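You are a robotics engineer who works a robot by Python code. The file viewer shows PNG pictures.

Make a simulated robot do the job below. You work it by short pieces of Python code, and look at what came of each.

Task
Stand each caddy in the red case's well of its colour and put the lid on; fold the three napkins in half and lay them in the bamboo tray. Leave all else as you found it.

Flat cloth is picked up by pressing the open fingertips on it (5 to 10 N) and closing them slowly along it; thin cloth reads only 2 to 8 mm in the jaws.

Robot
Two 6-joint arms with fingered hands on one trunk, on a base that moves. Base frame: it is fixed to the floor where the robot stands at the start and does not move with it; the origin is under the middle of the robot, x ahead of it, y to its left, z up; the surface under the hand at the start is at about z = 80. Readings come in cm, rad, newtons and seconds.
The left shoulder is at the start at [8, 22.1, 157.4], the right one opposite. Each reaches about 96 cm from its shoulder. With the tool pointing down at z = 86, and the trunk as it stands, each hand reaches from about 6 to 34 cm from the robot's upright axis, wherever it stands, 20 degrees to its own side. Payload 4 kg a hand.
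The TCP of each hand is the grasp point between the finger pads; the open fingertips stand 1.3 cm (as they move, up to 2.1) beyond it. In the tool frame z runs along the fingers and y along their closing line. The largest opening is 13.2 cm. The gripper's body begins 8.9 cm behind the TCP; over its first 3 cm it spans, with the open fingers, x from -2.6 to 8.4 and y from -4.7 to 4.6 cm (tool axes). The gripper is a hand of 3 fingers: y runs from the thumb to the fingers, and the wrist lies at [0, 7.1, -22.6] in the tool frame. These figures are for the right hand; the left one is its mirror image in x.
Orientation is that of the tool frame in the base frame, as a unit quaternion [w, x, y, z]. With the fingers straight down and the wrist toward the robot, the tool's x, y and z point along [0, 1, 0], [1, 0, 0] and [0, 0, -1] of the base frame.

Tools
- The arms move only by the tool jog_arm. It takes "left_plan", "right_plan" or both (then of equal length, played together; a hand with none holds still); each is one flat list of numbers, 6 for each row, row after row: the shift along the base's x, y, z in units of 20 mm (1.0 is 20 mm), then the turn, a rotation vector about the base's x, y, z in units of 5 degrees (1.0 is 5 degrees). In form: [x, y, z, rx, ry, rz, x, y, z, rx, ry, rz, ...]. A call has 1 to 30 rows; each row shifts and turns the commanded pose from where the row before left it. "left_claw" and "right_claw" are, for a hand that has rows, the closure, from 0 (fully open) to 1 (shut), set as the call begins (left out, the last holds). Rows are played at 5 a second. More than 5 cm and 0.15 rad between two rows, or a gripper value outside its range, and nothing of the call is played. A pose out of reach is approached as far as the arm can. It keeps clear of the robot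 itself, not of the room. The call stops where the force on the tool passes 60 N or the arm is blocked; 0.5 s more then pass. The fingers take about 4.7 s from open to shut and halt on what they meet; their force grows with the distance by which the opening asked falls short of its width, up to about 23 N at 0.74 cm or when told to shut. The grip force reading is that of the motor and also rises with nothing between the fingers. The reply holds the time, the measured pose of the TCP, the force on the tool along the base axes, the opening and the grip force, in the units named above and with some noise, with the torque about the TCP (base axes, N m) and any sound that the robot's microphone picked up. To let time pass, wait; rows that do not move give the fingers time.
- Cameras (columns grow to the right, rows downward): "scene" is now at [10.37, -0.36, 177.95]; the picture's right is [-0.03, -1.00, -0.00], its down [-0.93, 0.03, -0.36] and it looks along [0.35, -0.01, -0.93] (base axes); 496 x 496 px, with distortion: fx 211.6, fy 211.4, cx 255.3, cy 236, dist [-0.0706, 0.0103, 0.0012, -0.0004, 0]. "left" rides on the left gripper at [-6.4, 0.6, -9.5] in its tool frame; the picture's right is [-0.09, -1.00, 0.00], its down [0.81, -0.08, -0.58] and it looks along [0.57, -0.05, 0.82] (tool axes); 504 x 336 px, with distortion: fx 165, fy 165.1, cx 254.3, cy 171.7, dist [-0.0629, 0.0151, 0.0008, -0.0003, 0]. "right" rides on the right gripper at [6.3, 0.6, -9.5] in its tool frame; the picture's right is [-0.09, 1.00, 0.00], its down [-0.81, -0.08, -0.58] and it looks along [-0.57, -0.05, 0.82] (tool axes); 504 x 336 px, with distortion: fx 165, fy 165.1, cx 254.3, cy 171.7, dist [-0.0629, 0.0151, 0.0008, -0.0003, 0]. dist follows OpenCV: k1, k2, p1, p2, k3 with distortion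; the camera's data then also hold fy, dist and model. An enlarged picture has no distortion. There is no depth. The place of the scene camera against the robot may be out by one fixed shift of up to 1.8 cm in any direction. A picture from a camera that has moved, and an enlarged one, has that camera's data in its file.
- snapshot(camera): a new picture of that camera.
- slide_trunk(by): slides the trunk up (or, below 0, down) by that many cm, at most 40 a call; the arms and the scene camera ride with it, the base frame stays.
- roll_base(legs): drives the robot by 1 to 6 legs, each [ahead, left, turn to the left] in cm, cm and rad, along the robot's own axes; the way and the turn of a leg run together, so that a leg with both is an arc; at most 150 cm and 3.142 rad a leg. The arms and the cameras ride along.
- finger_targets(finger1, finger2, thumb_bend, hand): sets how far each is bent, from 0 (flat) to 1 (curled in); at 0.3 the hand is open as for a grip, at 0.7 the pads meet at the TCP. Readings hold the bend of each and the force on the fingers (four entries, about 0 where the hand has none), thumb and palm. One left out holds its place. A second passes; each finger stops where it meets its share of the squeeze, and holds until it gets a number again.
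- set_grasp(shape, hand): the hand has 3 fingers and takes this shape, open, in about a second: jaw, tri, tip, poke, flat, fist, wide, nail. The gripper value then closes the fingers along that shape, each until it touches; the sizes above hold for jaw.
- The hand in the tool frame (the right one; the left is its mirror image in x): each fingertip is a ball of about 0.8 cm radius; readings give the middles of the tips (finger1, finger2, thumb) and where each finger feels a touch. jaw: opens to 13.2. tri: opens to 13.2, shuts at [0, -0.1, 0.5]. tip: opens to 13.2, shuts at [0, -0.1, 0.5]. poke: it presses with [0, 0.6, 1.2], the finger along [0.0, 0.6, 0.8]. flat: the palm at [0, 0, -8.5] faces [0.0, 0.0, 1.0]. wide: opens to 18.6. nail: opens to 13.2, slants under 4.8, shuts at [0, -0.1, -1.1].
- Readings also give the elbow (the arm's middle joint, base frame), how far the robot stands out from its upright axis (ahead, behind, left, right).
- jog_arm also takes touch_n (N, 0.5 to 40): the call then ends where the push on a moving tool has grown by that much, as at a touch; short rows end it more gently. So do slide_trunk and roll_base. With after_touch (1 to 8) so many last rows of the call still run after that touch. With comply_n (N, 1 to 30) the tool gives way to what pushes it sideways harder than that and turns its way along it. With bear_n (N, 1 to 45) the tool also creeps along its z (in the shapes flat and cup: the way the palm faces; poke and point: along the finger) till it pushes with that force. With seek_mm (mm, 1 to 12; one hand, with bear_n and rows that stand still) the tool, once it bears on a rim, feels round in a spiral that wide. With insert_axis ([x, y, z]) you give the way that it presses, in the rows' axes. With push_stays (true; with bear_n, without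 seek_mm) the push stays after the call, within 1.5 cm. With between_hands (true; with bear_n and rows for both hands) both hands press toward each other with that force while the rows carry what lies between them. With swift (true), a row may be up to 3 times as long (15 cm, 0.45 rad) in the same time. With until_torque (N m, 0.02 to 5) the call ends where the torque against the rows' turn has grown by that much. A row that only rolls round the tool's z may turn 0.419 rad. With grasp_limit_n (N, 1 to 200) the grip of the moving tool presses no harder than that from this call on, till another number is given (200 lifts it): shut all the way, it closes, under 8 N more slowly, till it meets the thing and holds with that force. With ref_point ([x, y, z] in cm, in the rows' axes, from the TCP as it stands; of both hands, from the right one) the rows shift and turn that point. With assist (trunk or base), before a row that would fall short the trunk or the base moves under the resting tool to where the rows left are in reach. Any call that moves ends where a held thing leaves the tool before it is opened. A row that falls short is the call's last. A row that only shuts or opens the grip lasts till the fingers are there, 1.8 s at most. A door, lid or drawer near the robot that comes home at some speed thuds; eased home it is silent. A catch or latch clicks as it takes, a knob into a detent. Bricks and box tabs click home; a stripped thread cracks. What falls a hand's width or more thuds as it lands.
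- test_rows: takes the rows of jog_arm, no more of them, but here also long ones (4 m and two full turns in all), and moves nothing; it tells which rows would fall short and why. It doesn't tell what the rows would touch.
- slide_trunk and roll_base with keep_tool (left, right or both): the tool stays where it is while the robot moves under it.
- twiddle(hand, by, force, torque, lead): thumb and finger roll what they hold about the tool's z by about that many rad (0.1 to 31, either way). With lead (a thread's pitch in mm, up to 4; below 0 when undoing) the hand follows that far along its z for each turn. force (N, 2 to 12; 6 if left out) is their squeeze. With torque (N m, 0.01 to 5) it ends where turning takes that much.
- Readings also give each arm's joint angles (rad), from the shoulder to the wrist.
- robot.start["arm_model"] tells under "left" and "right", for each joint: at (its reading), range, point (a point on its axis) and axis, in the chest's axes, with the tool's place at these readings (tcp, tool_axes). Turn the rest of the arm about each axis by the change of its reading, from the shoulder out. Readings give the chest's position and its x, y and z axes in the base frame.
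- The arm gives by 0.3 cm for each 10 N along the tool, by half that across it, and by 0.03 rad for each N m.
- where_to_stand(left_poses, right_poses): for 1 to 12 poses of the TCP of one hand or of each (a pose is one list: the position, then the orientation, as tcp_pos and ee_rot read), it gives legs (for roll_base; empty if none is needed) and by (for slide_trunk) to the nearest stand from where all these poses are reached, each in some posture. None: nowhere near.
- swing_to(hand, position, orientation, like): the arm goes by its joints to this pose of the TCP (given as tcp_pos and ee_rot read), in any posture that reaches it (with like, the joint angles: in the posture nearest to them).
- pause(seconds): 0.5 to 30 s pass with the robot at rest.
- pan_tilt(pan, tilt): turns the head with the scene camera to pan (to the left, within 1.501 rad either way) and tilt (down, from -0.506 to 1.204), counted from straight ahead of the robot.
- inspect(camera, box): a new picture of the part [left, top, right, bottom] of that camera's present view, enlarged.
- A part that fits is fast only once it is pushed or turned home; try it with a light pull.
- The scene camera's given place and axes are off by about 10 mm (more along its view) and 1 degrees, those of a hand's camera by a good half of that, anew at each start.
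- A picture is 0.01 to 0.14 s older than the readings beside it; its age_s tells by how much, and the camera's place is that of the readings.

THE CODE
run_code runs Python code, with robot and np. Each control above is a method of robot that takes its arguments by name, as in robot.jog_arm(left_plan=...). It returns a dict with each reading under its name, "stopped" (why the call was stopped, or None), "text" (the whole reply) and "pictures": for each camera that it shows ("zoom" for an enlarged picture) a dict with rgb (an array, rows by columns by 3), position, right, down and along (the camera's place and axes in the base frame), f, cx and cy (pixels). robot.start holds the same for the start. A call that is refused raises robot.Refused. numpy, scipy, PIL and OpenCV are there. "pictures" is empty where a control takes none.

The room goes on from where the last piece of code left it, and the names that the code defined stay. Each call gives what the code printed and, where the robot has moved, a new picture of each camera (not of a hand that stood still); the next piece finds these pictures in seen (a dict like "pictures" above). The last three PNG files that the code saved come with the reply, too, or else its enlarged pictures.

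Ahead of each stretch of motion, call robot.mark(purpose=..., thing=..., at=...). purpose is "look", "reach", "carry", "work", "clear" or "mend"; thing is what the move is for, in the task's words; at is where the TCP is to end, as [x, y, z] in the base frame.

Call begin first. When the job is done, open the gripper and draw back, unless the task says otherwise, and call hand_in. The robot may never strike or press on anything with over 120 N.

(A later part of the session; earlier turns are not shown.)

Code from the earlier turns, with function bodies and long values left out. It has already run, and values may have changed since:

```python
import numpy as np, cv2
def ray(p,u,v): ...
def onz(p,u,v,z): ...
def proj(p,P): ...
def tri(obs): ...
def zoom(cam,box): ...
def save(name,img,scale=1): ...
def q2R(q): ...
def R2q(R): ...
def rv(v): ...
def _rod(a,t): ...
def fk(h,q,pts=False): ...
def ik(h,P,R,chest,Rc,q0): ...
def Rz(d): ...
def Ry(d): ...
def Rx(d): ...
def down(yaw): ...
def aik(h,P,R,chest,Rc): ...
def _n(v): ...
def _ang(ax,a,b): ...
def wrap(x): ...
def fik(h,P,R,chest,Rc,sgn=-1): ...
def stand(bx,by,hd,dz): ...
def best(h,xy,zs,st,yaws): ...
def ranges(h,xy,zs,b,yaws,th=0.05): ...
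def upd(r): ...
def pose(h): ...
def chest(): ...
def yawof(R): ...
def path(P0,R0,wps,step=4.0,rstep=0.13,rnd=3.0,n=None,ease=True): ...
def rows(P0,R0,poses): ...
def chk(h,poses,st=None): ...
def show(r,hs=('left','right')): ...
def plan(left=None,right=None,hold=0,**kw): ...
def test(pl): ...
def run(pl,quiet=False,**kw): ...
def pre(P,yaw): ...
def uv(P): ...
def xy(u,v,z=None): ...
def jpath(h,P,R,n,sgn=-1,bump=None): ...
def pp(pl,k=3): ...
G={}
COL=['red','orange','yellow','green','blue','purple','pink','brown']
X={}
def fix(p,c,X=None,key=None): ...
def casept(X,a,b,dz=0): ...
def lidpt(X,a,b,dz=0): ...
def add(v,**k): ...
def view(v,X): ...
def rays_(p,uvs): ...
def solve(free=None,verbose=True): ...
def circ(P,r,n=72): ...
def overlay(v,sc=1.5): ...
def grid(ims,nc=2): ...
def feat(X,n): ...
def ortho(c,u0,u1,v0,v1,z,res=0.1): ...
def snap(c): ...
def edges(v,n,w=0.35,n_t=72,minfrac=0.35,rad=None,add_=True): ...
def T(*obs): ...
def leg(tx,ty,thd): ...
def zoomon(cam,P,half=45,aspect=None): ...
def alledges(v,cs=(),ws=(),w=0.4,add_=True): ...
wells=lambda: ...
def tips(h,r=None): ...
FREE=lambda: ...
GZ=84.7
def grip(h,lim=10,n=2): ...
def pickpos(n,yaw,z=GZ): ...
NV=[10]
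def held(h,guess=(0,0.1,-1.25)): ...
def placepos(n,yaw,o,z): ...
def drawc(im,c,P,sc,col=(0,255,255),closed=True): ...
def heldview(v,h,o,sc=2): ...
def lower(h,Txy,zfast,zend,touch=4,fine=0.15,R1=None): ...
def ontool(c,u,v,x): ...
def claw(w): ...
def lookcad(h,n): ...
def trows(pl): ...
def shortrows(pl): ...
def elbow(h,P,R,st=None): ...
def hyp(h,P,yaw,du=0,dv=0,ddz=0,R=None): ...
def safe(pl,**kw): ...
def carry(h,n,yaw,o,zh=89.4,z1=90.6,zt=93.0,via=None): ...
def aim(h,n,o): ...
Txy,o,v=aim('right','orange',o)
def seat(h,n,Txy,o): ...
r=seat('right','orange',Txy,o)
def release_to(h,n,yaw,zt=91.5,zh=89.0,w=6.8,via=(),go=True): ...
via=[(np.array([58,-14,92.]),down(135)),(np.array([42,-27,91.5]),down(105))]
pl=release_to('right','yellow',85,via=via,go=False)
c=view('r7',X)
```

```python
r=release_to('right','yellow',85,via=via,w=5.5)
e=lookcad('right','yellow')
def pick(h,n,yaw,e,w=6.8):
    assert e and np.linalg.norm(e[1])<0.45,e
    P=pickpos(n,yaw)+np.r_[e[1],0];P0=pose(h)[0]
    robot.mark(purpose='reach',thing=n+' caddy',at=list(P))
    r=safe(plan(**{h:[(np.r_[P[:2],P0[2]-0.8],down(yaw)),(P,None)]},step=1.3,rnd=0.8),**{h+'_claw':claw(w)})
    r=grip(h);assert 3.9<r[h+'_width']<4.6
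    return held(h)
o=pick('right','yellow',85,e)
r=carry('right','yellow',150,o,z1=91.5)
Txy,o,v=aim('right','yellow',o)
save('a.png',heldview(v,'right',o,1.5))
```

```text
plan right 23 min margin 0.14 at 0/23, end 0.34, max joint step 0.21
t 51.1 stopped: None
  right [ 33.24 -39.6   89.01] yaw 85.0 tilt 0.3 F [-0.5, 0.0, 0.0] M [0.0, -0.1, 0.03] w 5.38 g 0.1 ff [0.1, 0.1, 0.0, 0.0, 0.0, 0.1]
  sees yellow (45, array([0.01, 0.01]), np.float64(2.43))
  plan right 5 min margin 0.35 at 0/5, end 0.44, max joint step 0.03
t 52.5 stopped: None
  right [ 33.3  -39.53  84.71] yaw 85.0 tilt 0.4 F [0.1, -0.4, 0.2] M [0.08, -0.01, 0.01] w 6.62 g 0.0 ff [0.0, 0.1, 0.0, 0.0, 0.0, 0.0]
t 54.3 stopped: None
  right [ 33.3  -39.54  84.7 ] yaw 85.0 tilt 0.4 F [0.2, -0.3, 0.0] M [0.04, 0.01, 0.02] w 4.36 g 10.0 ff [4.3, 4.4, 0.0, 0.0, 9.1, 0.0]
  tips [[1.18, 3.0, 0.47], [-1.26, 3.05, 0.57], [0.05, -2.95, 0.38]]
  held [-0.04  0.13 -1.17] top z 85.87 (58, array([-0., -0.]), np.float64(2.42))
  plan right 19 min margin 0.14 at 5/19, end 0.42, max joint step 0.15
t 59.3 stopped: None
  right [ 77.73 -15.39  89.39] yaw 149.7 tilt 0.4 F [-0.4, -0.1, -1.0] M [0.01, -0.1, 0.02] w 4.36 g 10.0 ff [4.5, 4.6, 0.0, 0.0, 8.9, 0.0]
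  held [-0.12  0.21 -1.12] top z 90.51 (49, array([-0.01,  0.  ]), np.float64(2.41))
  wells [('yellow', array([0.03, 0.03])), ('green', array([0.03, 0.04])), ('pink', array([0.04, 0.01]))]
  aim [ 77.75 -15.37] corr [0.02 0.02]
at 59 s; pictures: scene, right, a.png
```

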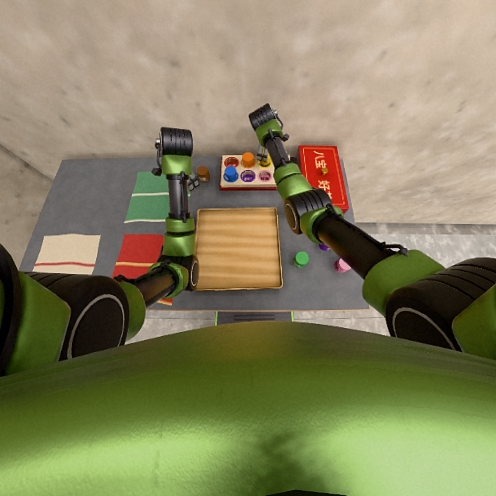

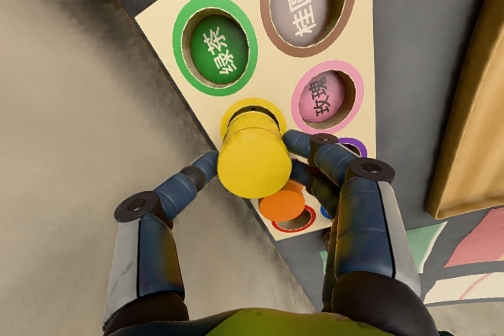

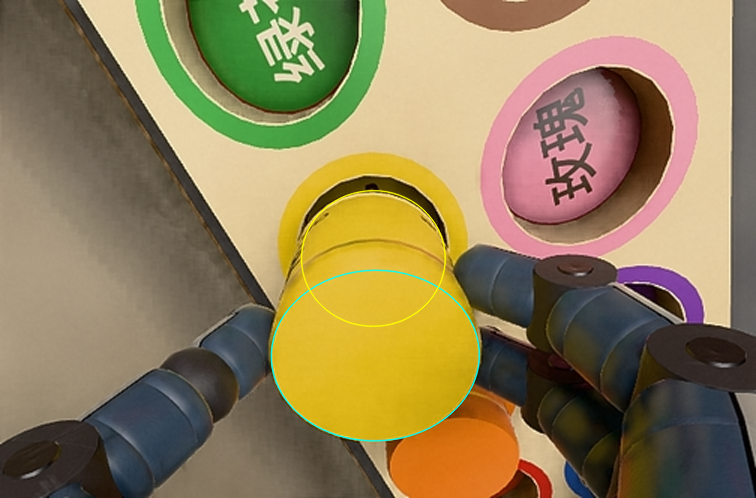

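```python
r=seat('right','yellow',Txy,o)
r=release_to('right','green',128,w=5.5)
e=lookcad('right','green')
o=pick('right','green',128,e)
r=carry('right','green',145,o,z1=90.0)
Txy,o,v=aim('right','green',o)
save('a.png',heldview(v,'right',o,1.5))
```

```text
t 62.2 stopped: stopped in row 12 (right hand): the force on the tool changed by as much as was asked; the commanded pose now lies on the row's line, as far along as the tool got
  right [ 77.85 -15.37  86.23] yaw 149.7 tilt 0.3 F [-0.6, 0.2, 0.6] M [0.03, -0.02, 0.01] w 4.37 g 10.2 ff [5.3, 5.2, 0.0, 0.0, 10.0, 0.0]
  held [-0.11  0.19 -1.15] top z 87.38 (47, array([-0.01, -0.  ]), np.float64(2.41))
  plan right 20 min margin 0.12 at 19/20, end 0.12, max joint step 0.20
t 68.0 stopped: None
  right [ 31.07 -18.4   88.97] yaw 128.4 tilt 0.2 F [-0.1, -0.5, 0.0] M [0.1, -0.04, 0.01] w 5.38 g 0.1 ff [0.0, 0.1, 0.0, 0.0, 0.0, 0.1]
  sees green (45, array([-0.04,  0.03]), np.float64(2.44))
  plan right 5 min margin 0.14 at 0/5, end 0.24, max joint step 0.03
t 69.5 stopped: None
  right [ 31.18 -18.42  84.68] yaw 127.8 tilt 0.1 F [0.0, -0.7, 0.1] M [0.1, -0.03, 0.02] w 6.68 g 0.0 ff [0.1, 0.0, 0.0, 0.0, 0.0, 0.0]
t 71.3 stopped: None
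  right [ 31.18 -18.43  84.66] yaw 127.9 tilt 0.2 F [0.0, -0.8, 0.3] M [0.11, -0.01, 0.03] w 4.37 g 9.9 ff [4.6, 4.7, 0.0, 0.0, 9.2, 0.0]
  tips [[1.14, 3.07, 0.48], [-1.19, 2.92, 0.5], [0.02, -3.04, 0.28]]
  held [-0.08  0.18 -1.17] top z 85.83 (48, array([0.  , 0.01]), np.float64(2.41))
  plan right 17 min margin 0.12 at 2/17, end 0.54, max joint step 0.18
t 75.2 stopped: None
  right [ 76.27 -22.52  89.41] yaw 144.6 tilt 0.5 F [-0.3, -0.5, -0.1] M [0.09, -0.07, 0.04] w 4.37 g 10.6 ff [4.5, 4.7, 0.0, 0.0, 9.3, 0.0]
  held [-0.09  0.18 -1.16] top z 90.57 (47, array([-0., -0.]), np.float64(2.42))
  wells [('green', array([0.08, 0.03])), ('brown', array([ 0.08, -0.  ]))]
  aim [ 76.27 -22.6 ] corr [ 0.   -0.08]
at 75 s; pictures: scene, right, a.png
```

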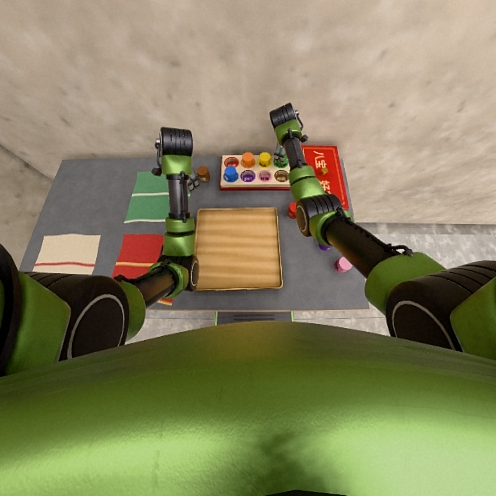

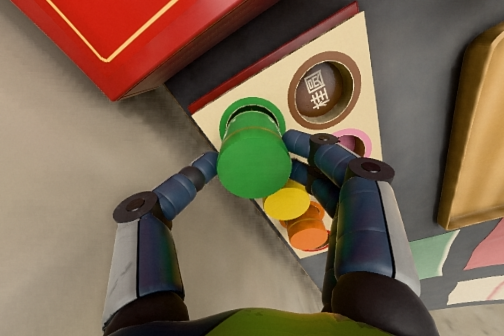

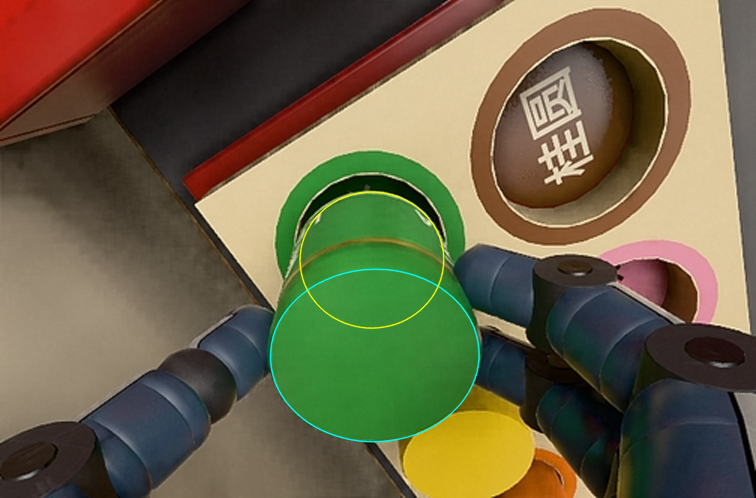

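```python
r=seat('right','green',Txy,o)
r=release_to('right','purple',105,w=5.5,zt=92.0)
e=lookcad('right','purple')
o=pick('right','purple',105,e)
r=carry('right','purple',130.5,o,z1=91.0)
Txy,o,v=aim('right','purple',o)
save('a.png',heldview(v,'right',o,1.5))
```

```text
t 78.1 stopped: stopped in row 12 (right hand): the force on the tool changed by as much as was asked; the commanded pose now lies on the row's line, as far along as the tool got
  right [ 76.35 -22.58  86.16] yaw 144.6 tilt 0.3 F [-0.5, -0.5, 0.9] M [0.03, -0.03, 0.02] w 4.43 g 9.8 ff [5.4, 5.1, 0.0, 0.0, 10.4, 0.1]
  held [-0.06  0.13 -1.23] top z 87.39 (51, array([ 0.01, -0.01]), np.float64(2.42))
  plan right 18 min margin 0.26 at 17/18, end 0.26, max joint step 0.19
t 82.8 stopped: None
  right [ 35.46 -30.55  89.  ] yaw 105.2 tilt 0.2 F [0.0, 0.0, 0.0] M [0.0, -0.05, -0.01] w 5.38 g 0.1 ff [0.1, 0.0, 0.1, 0.0, 0.1, 0.1]
  sees purple (51, array([0.03, 0.02]), np.float64(2.42))
  plan right 5 min margin 0.27 at 0/5, end 0.37, max joint step 0.03
t 84.3 stopped: None
  right [ 35.52 -30.46  84.69] yaw 105.2 tilt 0.3 F [-0.1, -0.4, 0.1] M [0.06, -0.06, 0.02] w 6.62 g 0.0 ff [0.1, 0.0, 0.1, 0.0, 0.1, 0.0]
t 86.1 stopped: None
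  right [ 35.51 -30.46  84.68] yaw 105.2 tilt 0.5 F [-0.1, -0.5, 0.4] M [0.07, -0.05, 0.02] w 4.37 g 10.3 ff [4.5, 4.9, 0.1, 0.1, 9.4, 0.1]
  tips [[1.18, 2.95, 0.47], [-1.2, 3.15, 0.48], [-0.04, -2.9, 0.38]]
  held [-0.11  0.18 -1.17] top z 85.85 (54, array([-0.01, -0.01]), np.float64(2.42))
  plan right 17 min margin 0.16 at 5/17, end 0.58, max joint step 0.16
t 90.7 stopped: None
  right [71.97 -6.62 89.46] yaw 130.4 tilt 0.5 F [-0.4, 0.3, -0.7] M [-0.06, -0.08, 0.01] w 4.36 g 10.2 ff [4.2, 4.8, 0.1, 0.0, 9.1, 0.1]
  held [-0.15  0.19 -1.12] top z 90.58 (42, array([0.  , 0.01]), np.float64(2.41))
  wells [('red', array([0.01, 0.  ])), ('orange', array([0.03, 0.04])), ('yellow', array([0.04, 0.02])), ('purple', array([0.03, 0.  ])), ('pink', array([0.05, 0.01]))]
  aim [71.88 -6.69] corr [-0.09 -0.07]
at 91 s; pictures: scene, right, a.png
```

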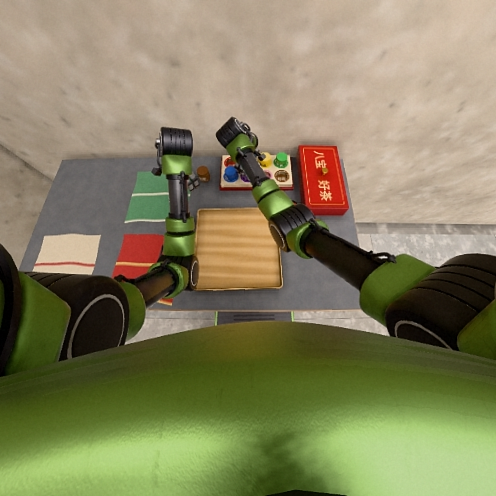

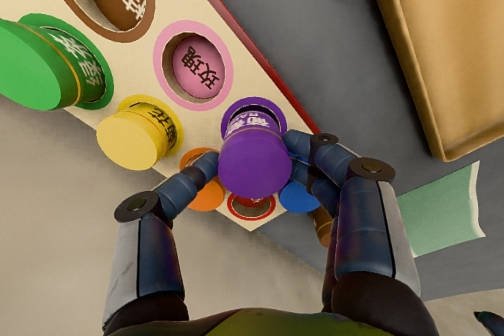

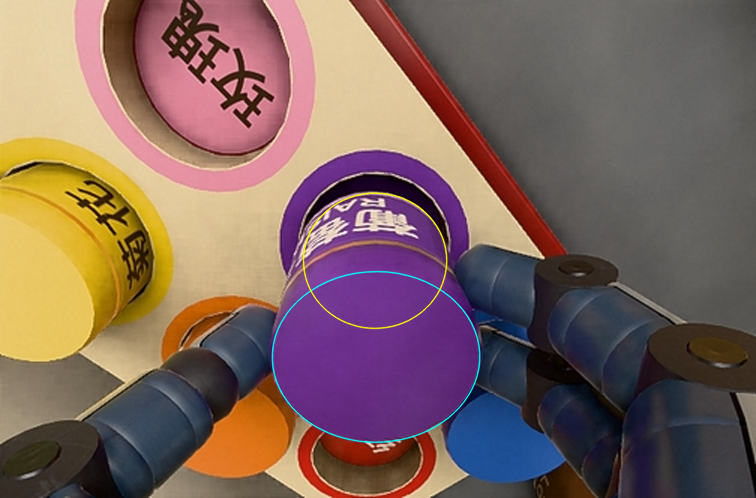

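```python
r=seat('right','purple',Txy,o)
for y in (66,72,78):
    print(y);pl=release_to('right','pink',y,zt=92.0,zh=88.6,via=[(np.array([50,-19,92.]),down(112)),(np.array([35,-28,90.5]),down(88))],go=False)
    P=pickpos('pink',y);print(trows({'right':pl['right'][3:]+[(P+[0,0,2],down(y)),(P,down(y))]}))
```

```text
t 93.6 stopped: stopped in row 12 (right hand): the force on the tool changed by as much as was asked; the commanded pose now lies on the row's line, as far along as the tool got
  right [71.89 -6.74 86.24] yaw 130.4 tilt 0.5 F [-0.5, -0.5, 0.5] M [0.13, -0.06, 0.04] w 4.36 g 10.3 ff [4.6, 5.3, 0.0, 0.0, 9.7, 0.0]
  held [-0.13  0.14 -1.15] top z 87.39 (48, array([ 0., -0.]), np.float64(2.41))
66
('min margin 0.05 at 19/23, end 0.14, max joint step 0.17', array([ 0.21, -0.41,  0.  ,  2.38, -0.74, -1.87, -1.83])) ok
ok
72
('min margin 0.09 at 15/22, end 0.17, max joint step 0.17', array([ 0.22, -0.44,  0.  ,  2.39, -0.71, -1.8 , -1.9 ])) ok
ok
78
('min margin 0.09 at 15/22, end 0.16, max joint step 0.17', array([ 0.22, -0.46,  0.  ,  2.41, -0.69, -1.73, -1.97])) ok
ok
at 94 s; pictures: scene, right, 219_zoom.png
```

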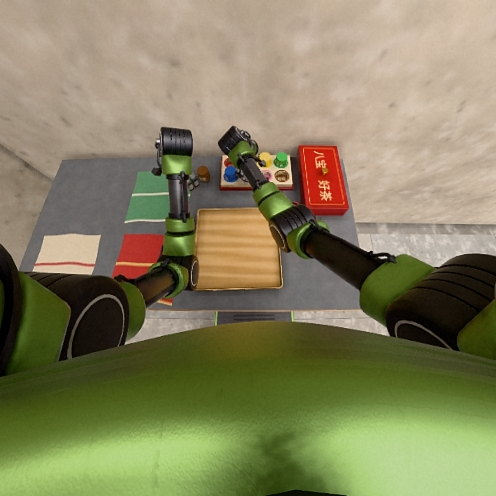

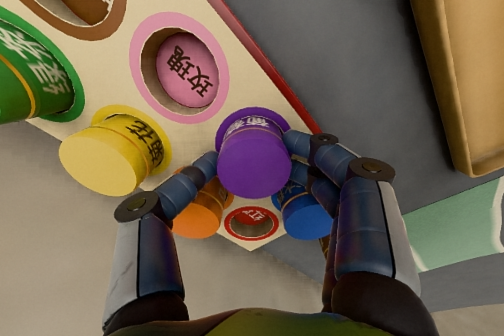

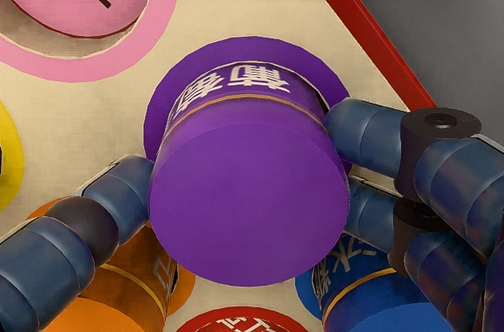

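```python
r=release_to('right','pink',76,w=5.5,zt=92.0,zh=88.6,via=[(np.array([50,-19,92.]),down(112)),(np.array([35,-28,90.5]),down(88))])
e=lookcad('right','pink')
o=pick('right','pink',76,e)
P,R=pose('right');T1=placepos('pink',130.5,o,89.4)
robot.mark(purpose='carry',thing='pink caddy',at=list(T1))
r=safe(plan(right=[(P+[0,0,3.5],None),(np.array([41,-25.5,93.]),down(98)),(T1+[-1.4,-.6,3.6],down(130.5)),(T1,None)],step=4.0,rnd=2.0))
Txy,o,v=aim('right','pink',o)
save('a.png',heldview(v,'right',o,1.5))
```

```text
plan right 22 min margin 0.09 at 15/22, end 0.16, max joint step 0.17
t 99.8 stopped: None
  right [ 25.86 -33.53  88.62] yaw 75.8 tilt 0.4 F [-0.4, -0.1, 0.3] M [0.04, -0.09, 0.03] w 5.38 g 0.0 ff [0.0, 0.0, 0.0, 0.0, 0.0, 0.0]
  sees pink (46, array([0.02, 0.  ]), np.float64(2.41))
  plan right 4 min margin 0.19 at 0/4, end 0.27, max joint step 0.03
t 101.0 stopped: None
  right [ 25.87 -33.55  84.67] yaw 76.3 tilt 0.3 F [-0.2, -0.3, 0.1] M [0.04, -0.05, 0.02] w 6.68 g 0.1 ff [0.1, 0.1, 0.1, 0.0, 0.0, 0.0]
t 102.8 stopped: None
  right [ 25.86 -33.55  84.65] yaw 76.3 tilt 0.3 F [-0.2, -0.6, 0.0] M [0.07, -0.06, 0.01] w 4.43 g 10.0 ff [4.5, 4.3, 0.0, 0.0, 8.7, 0.1]
  tips [[1.1, 3.01, 0.53], [-1.26, 2.91, 0.55], [-0.03, -3.07, 0.35]]
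  held [-0.04  0.1  -1.21] top z 85.85 (56, array([-0.01, -0.  ]), np.float64(2.42))
  plan right 18 min margin 0.08 at 6/18, end 0.58, max joint step 0.14
t 107.4 stopped: None
  right [ 70.47 -13.79  89.35] yaw 130.4 tilt 0.3 F [-0.3, 0.1, -0.3] M [-0.02, -0.06, 0.04] w 4.43 g 9.8 ff [4.5, 4.3, 0.0, 0.0, 8.6, 0.1]
  held [ 0.1   0.18 -1.31] top z 90.66 (44, array([ 0., -0.]), np.float64(2.41))
  wells [('orange', array([ 0.02, -0.01])), ('green', array([0.05, 0.02])), ('pink', array([0.06, 0.01])), ('brown', array([0.05, 0.  ]))]
  aim [ 70.58 -13.77] corr [0.11 0.02]
at 107 s; pictures: scene, right, a.png
```

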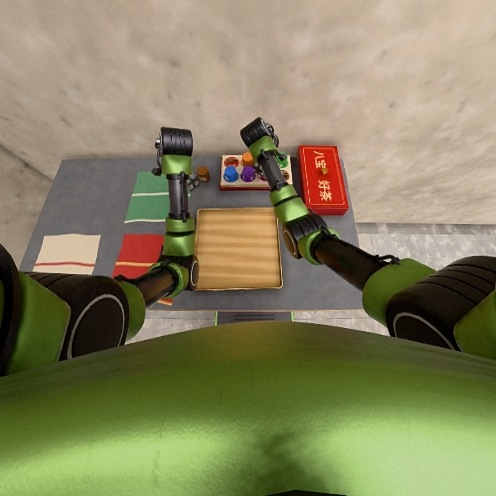

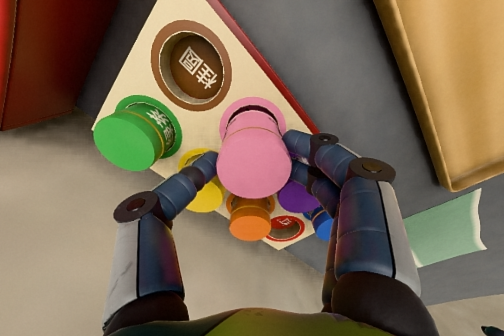

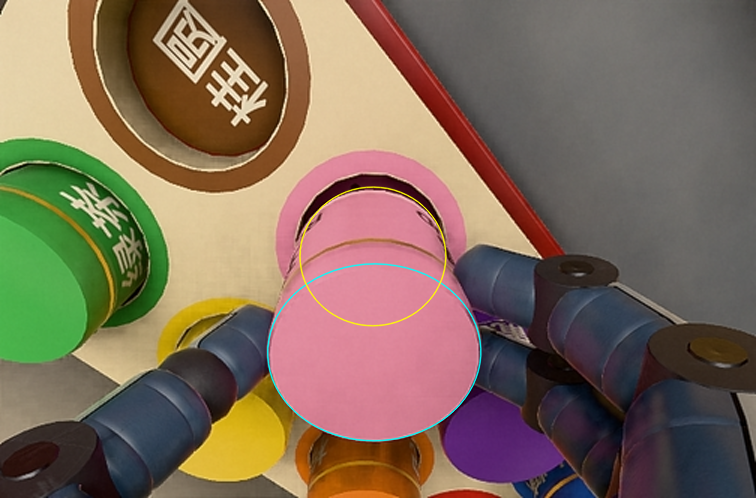

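```python
o=np.array([-0.07,0.16,-1.19]);P,R=pose('right');Txy=feat(X,'w_pink')[0][:2]+[0.05,0.01]-(R@o)[:2];print(Txy-P[:2])
r=seat('right','pink',Txy,o)
for ddz in (-3,-5,-7):
    st=(chest()[0]+[0,0,ddz],chest()[1]);print('ddz',ddz)
    f=lambda h,p,zs,y:round(float(min(fik(h,(*p[:2],z),down(y),*st)[1] for z in zs)),2)
    print(' L brown well',[(y,f('left',feat(X,'w_brown')[0],(86,93),y)) for y in (-150,-154,-158)],'pick',f('left',X['c_brown'],(84.7,93),-154))
    print(' L red well',f('left',feat(X,'w_red')[0],(86,93),-146.6),'pick',[(y,f('left',X['c_red'],(84.7,93),y)) for y in (-180,-190)])
    print(' R knob',[(y,f('right',X['lid'],(89,99),y)) for y in (50,60,70,80)],'case',[(y,f('right',X['case'],(90,99),y)) for y in (140,150,160,170)])
print(hyp('left',pickpos('red',-188),-188,0,0,-5),hyp('left',np.r_[feat(X,'w_brown')[0][:2],86],-154,0,0,-5))
```

```text
[-0.03 -0.07]
t 110.3 stopped: stopped in row 12 (right hand): the force on the tool changed by as much as was asked; the commanded pose now lies on the row's line, as far along as the tool got
  right [ 70.39 -13.92  86.17] yaw 130.4 tilt 0.2 F [-0.5, -0.1, 1.2] M [0.07, -0.05, 0.02] w 4.43 g 10.2 ff [5.1, 5.1, 0.0, 0.0, 9.7, 0.0]
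  held [ 0.07  0.15 -1.33] top z 87.50 (43, array([0.02, 0.01]), np.float64(2.4))
ddz -3
 L brown well [(-150, 0.07), (-154, 0.11), (-158, 0.16)] pick 0.52
 L red well 0.32 pick [(-180, 0.37), (-190, 0.45)]
 R knob [(50, -0.22), (60, -0.13), (70, -0.05), (80, 0.04)] case [(140, 0.47), (150, 0.48), (160, 0.32), (170, 0.15)]
ddz -5
 L brown well [(-150, 0.14), (-154, 0.18), (-158, 0.23)] pick 0.5
 L red well 0.39 pick [(-180, 0.33), (-190, 0.4)]
 R knob [(50, -0.25), (60, -0.16), (70, -0.08), (80, 0.01)] case [(140, 0.43), (150, 0.47), (160, 0.31), (170, 0.14)]
ddz -7
 L brown well [(-150, 0.2), (-154, 0.25), (-158, 0.29)] pick 0.45
 L red well 0.46 pick [(-180, 0.29), (-190, 0.36)]
 R knob [(50, -0.28), (60, -0.19), (70, -0.1), (80, -0.02)] case [(140, 0.4), (150, 0.45), (160, 0.29), (170, 0.13)]
B0.57 B0.18
at 110 s; pictures: scene, right, 241_zoom.png
```

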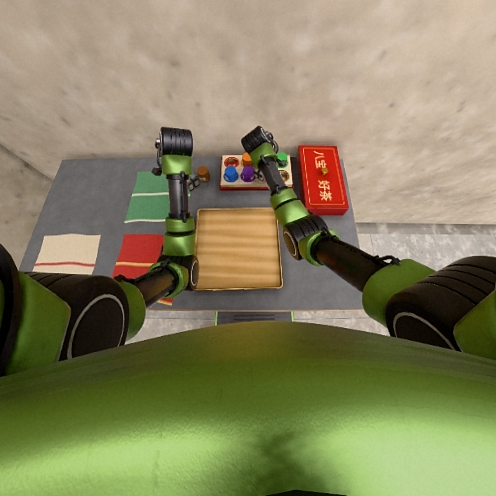

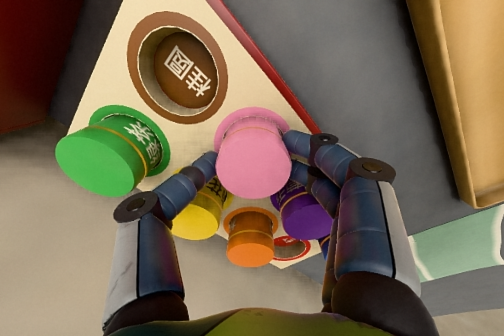

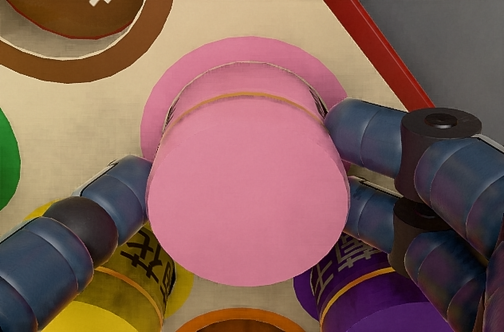

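```python
P,R=pose('right');Tb=pickpos('brown',-154,92.0)
pl=plan(right=[(np.r_[P[:2],92.5],None),(np.array([60,-26,98.]),down(118)),(np.array([50,-49,100.]),down(100))],left=[(Tb,down(-154))],step=4.0,rnd=2.0)
pl['right']=[(P,R)]*3+pl['right'];pl['left']=path(*pose('left'),[(Tb,down(-154))],n=len(pl['right']))
robot.mark(purpose='reach',thing='brown caddy',at=list(Tb))
r=safe(pl,right_claw=claw(5.5),left_claw=claw(7.0))
r=upd(robot.slide_trunk(by=-3));show(r)
e=lookcad('left','brown')
print(hyp('left',pickpos('red',-188),-188),hyp('left',np.r_[feat(X,'w_brown')[0][:2],86],-154))
```

```text
plan left 19 min margin 0.36 at 0/19, end 0.56, max joint step 0.04
  plan right 19 min margin 0.25 at 12/19, end 0.28, max joint step 0.13
t 115.1 stopped: None
  left [77.49 12.3  92.09] yaw -153.8 tilt 0.4 F [0.5, -0.7, -0.9] M [0.13, 0.06, 0.03] w 6.93 g 0.0 ff [0.0, 0.0, 0.0, 0.1, 0.1, 0.1]
  right [ 50.02 -49.06  99.9 ] yaw 99.8 tilt 0.1 F [-0.4, -0.3, -0.1] M [0.06, -0.09, 0.02] w 5.44 g 0.1 ff [0.0, 0.1, 0.1, 0.0, 0.0, 0.1]
t 116.3 stopped: None
  left [77.46 12.31 89.15] yaw -153.8 tilt 0.4 F [0.3, -0.7, -0.8] M [0.11, 0.02, 0.01] w 6.93 g 0.0 ff [0.0, 0.1, 0.1, 0.0, 0.1, 0.0]
  right [ 50.   -48.97  96.97] yaw 99.8 tilt 0.1 F [0.2, -0.6, 0.4] M [0.08, 0.0, 0.0] w 5.44 g 0.2 ff [0.0, 0.1, 0.1, 0.0, 0.0, 0.0]
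  sees brown (49, array([0.01, 0.01]), np.float64(2.42))
0.62 0.12
at 116 s; pictures: scene, right, left, 249_zoom.png
```

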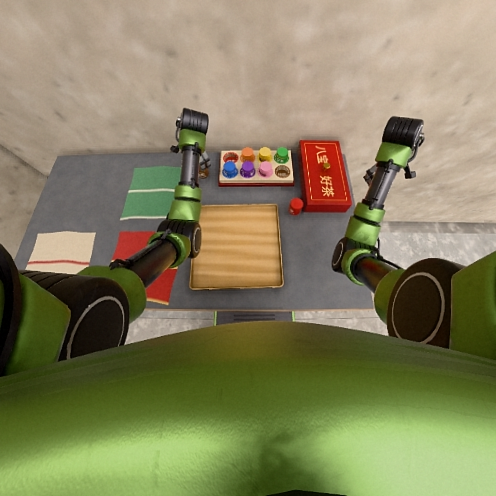

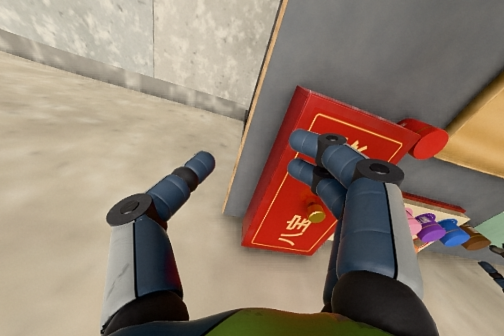

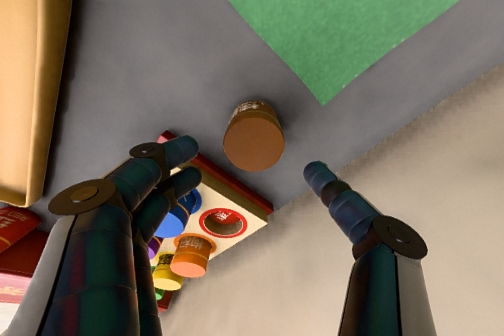

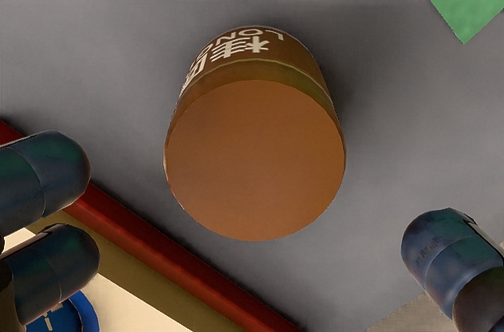

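```python
o=pick('left','brown',-154,e,w=7.0)
P,R=pose('left');T1=placepos('brown',-154,o,89.4)
robot.mark(purpose='carry',thing='brown caddy',at=list(T1))
r=safe(plan(left=[(np.r_[P[:2],93.8],None),(np.r_[T1[:2],93.8],down(-154)),(T1,None)],step=3.5,rnd=1.6))
Txy,o,v=aim('left','brown',o)
save('a.png',heldview(v,'left',o,1.5))
```

```text
plan left 5 min margin 0.57 at 0/5, end 0.61, max joint step 0.03
t 118.1 stopped: None
  left [77.62 12.49 84.6 ] yaw -154.2 tilt 0.5 F [0.7, -0.5, -0.5] M [0.08, 0.09, 0.02] w 6.93 g 0.1 ff [0.0, 0.0, 0.0, 0.0, 0.1, 0.1]
t 119.9 stopped: None
  left [77.63 12.51 84.58] yaw -154.2 tilt 0.5 F [0.5, -0.3, -0.4] M [0.05, 0.06, 0.01] w 4.41 g 10.8 ff [4.8, 4.7, 0.1, 0.0, 9.4, 0.1]
  tips [[-1.15, 2.98, 0.45], [1.2, 2.99, 0.52], [-0.07, -3.0, 0.27]]
  held [ 0.04  0.16 -1.31] top z 85.88 (59, array([ 0., -0.]), np.float64(2.41))
  plan left 18 min margin 0.24 at 17/18, end 0.24, max joint step 0.12
t 124.6 stopped: None
  left [ 69.   -20.87  89.46] yaw -154.1 tilt 0.4 F [1.0, -1.2, -0.7] M [0.21, 0.15, 0.03] w 4.36 g 10.0 ff [4.9, 4.6, 0.1, 0.0, 9.3, 0.1]
  held [ 0.04  0.17 -1.33] top z 90.79 (51, array([-0., -0.]), np.float64(2.42))
  wells [('yellow', array([ 0.14, -0.03])), ('green', array([ 0.15, -0.09])), ('brown', array([ 0.13, -0.08]))]
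  aim [ 69.12 -20.93] corr [ 0.12 -0.06]
at 125 s; pictures: scene, left, a.png
```

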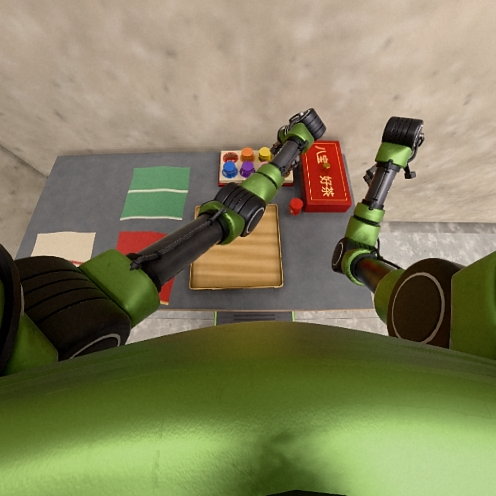

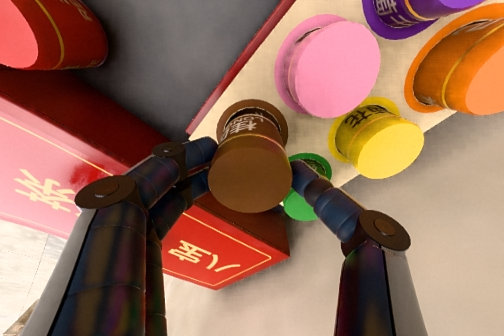

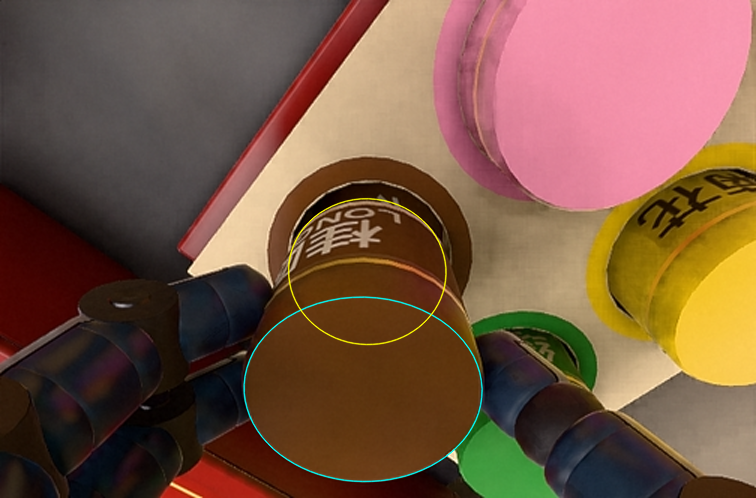

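```python
r=seat('left','brown',Txy,o)
r=release_to('left','red',-188,w=5.5,zt=91.5,zh=89.6)
e=lookcad('left','red')
G['l8']=snap('left');G['r8_lid']=zoom('right',[225,70,445,270])
save('a.png',grid([overlay('l8',1.6),overlay('r8_lid',1.6)],1))
```

```text
t 127.6 stopped: stopped in row 13 (left hand): the force on the tool changed by as much as was asked; the commanded pose now lies on the row's line, as far along as the tool got
  left [ 69.1  -20.93  86.13] yaw -154.1 tilt 0.4 F [1.4, -1.3, 1.4] M [0.24, 0.14, 0.03] w 4.36 g 9.6 ff [5.0, 4.9, 0.0, 0.1, 10.3, 0.0]
  held [ 0.08  0.15 -1.29] top z 87.42 (47, array([0., 0.]), np.float64(2.41))
  plan left 11 min margin 0.13 at 0/11, end 0.51, max joint step 0.22
t 131.0 stopped: None
  left [ 51.8  -21.68  89.64] yaw 172.0 tilt 0.2 F [0.8, -1.7, -1.1] M [0.29, 0.11, 0.04] w 5.36 g 0.1 ff [0.1, 0.0, 0.0, 0.1, 0.0, 0.0]
  sees red (66, array([ 0.04, -0.04]), np.float64(2.41))
at 131 s; pictures: scene, left, a.png
```

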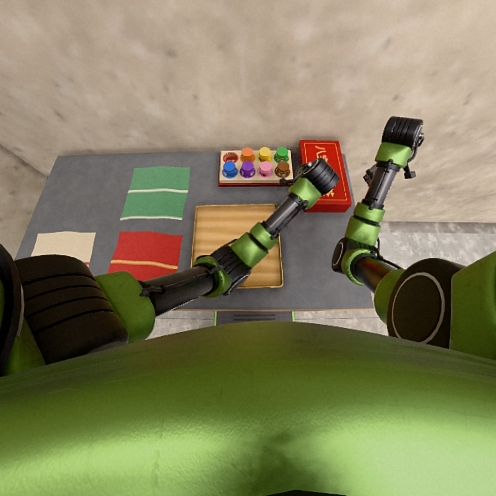

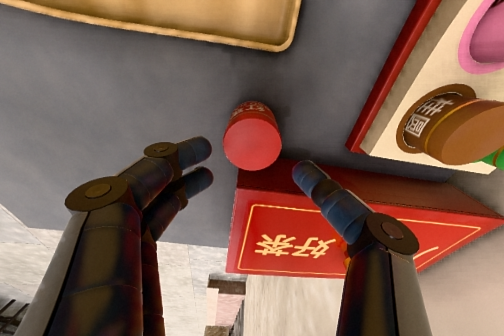

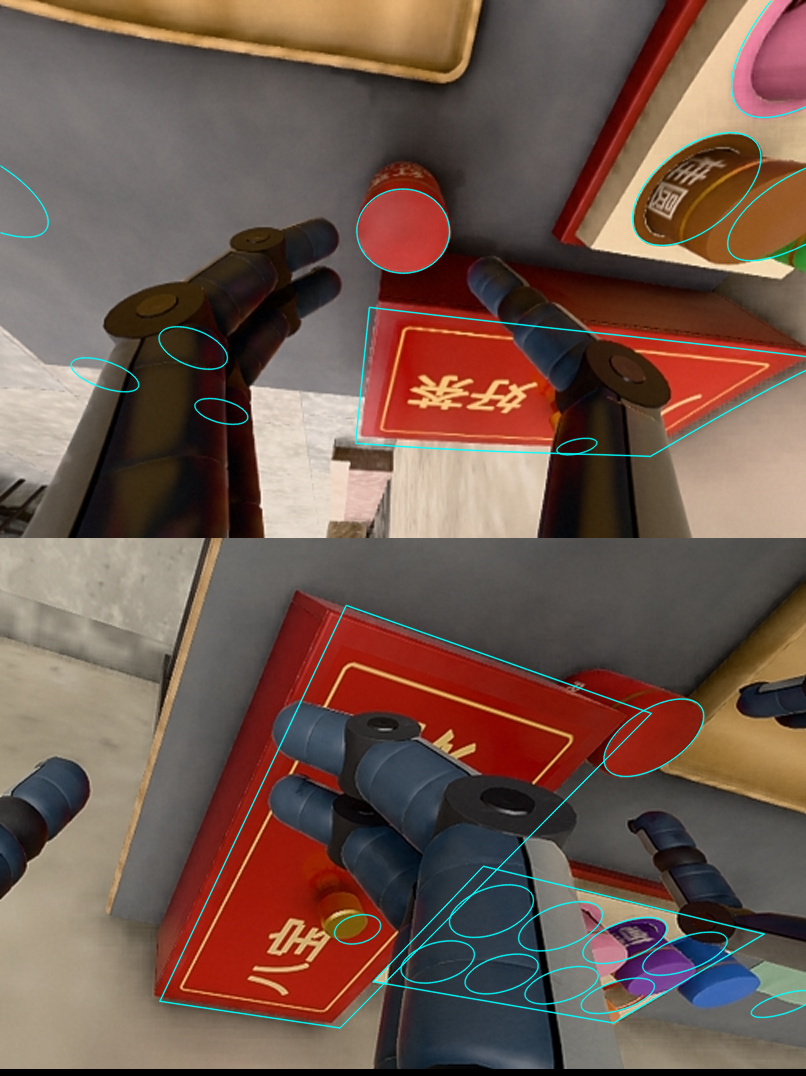

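```python
GZ0=GZ
_pp=pickpos
def pickpos(n,yaw,z=84.95): return _pp(n,yaw,z)
o=pick('left','red',-188,e,w=6.8)
P,R=pose('left');T1=placepos('red',-146.6,o,89.6)
robot.mark(purpose='carry',thing='red caddy',at=list(T1))
r=safe(plan(left=[(np.r_[P[:2],90.0],None),(np.array([58,-17,94.]),down(-180)),(np.r_[T1[:2],94.0],down(-146.6)),(T1,None)],step=3.5,rnd=1.6))
Txy,o,v=aim('left','red',o)
save('a.png',heldview(v,'left',o,1.5))
```

```text
plan left 5 min margin 0.52 at 0/5, end 0.61, max joint step 0.03
t 132.5 stopped: None
  left [ 51.82 -21.88  84.93] yaw 172.0 tilt 0.2 F [0.5, -1.2, -0.3] M [0.19, 0.07, 0.04] w 6.62 g 0.0 ff [0.0, 0.0, 0.0, 0.1, 0.1, 0.1]
t 134.3 stopped: None
  left [ 51.82 -21.87  84.9 ] yaw 172.0 tilt 0.2 F [0.8, -1.4, -0.1] M [0.21, 0.12, 0.04] w 4.36 g 10.0 ff [4.5, 4.2, 0.0, 0.0, 8.9, 0.0]
  tips [[-1.16, 3.0, 0.49], [1.26, 2.98, 0.47], [-0.06, -3.04, 0.46]]
  held [-0.    0.09 -0.96] top z 85.85 (63, array([-0., -0.]), np.float64(2.41))
  plan left 17 min margin 0.42 at 5/17, end 0.44, max joint step 0.11
t 138.2 stopped: None
  left [80.73 -0.6  89.65] yaw -146.5 tilt 0.2 F [1.2, -1.1, -0.7] M [0.16, 0.17, 0.06] w 4.36 g 9.9 ff [4.5, 4.2, 0.1, 0.1, 8.8, 0.0]
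  held [-0.07  0.13 -0.98] top z 90.63 (64, array([ 0., -0.]), np.float64(2.41))
  wells [('red', array([ 0.07, -0.03])), ('blue', array([ 0.04, -0.04]))]
  aim [80.79 -0.72] corr [ 0.06 -0.12]
at 138 s; pictures: scene, left, a.png
```

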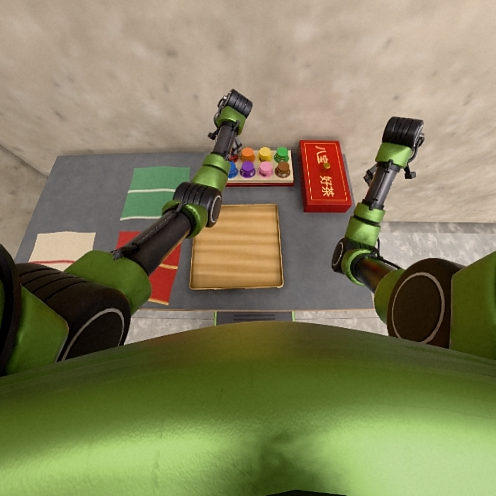

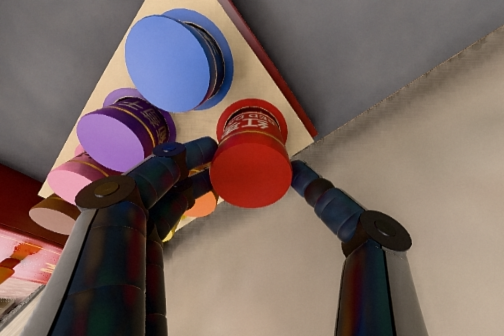

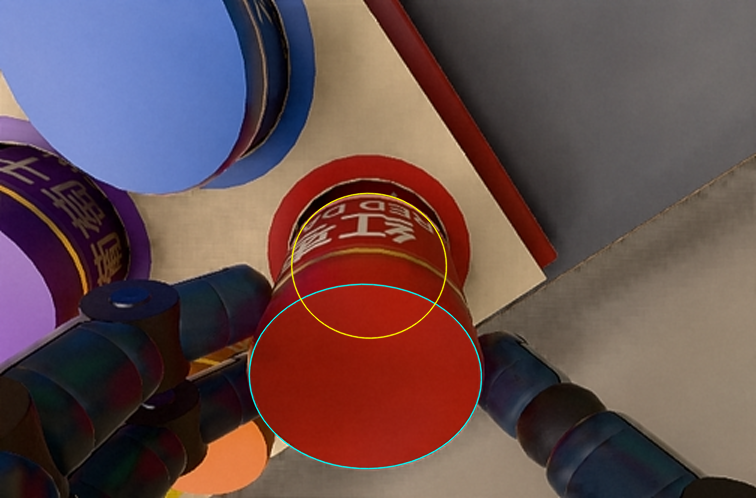

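```python
r=seat('left','red',Txy,o)
G['s9_lid']=zoom('scene',[285,132,368,215]);G['r9_a']=zoom('right',[230,180,350,260]);G['l9']=snap('left')
save('a.png',G['s9_lid']['rgb'],2);save('b.png',grid([cv2.resize(G['r8_lid']['rgb'],None,fx=2,fy=2,interpolation=cv2.INTER_CUBIC),cv2.resize(G['r9_a']['rgb'],None,fx=2,fy=2,interpolation=cv2.INTER_CUBIC)],1))
save('c.png',G['l8']['rgb'][140:300,200:504],4)
```

```text
t 141.1 stopped: stopped in row 12 (left hand): the force on the tool changed by as much as was asked; the commanded pose now lies on the row's line, as far along as the tool got
  left [80.81 -0.73 86.44] yaw -146.6 tilt 0.3 F [-0.3, -1.0, 0.1] M [0.16, 0.0, 0.03] w 4.36 g 10.0 ff [5.3, 4.8, 0.0, 0.0, 9.8, 0.0]
  held [-0.04  0.11 -1.  ] top z 87.44 (65, array([ 0., -0.]), np.float64(2.42))
at 141 s; pictures: scene, left, a.png, b.png, c.png
```

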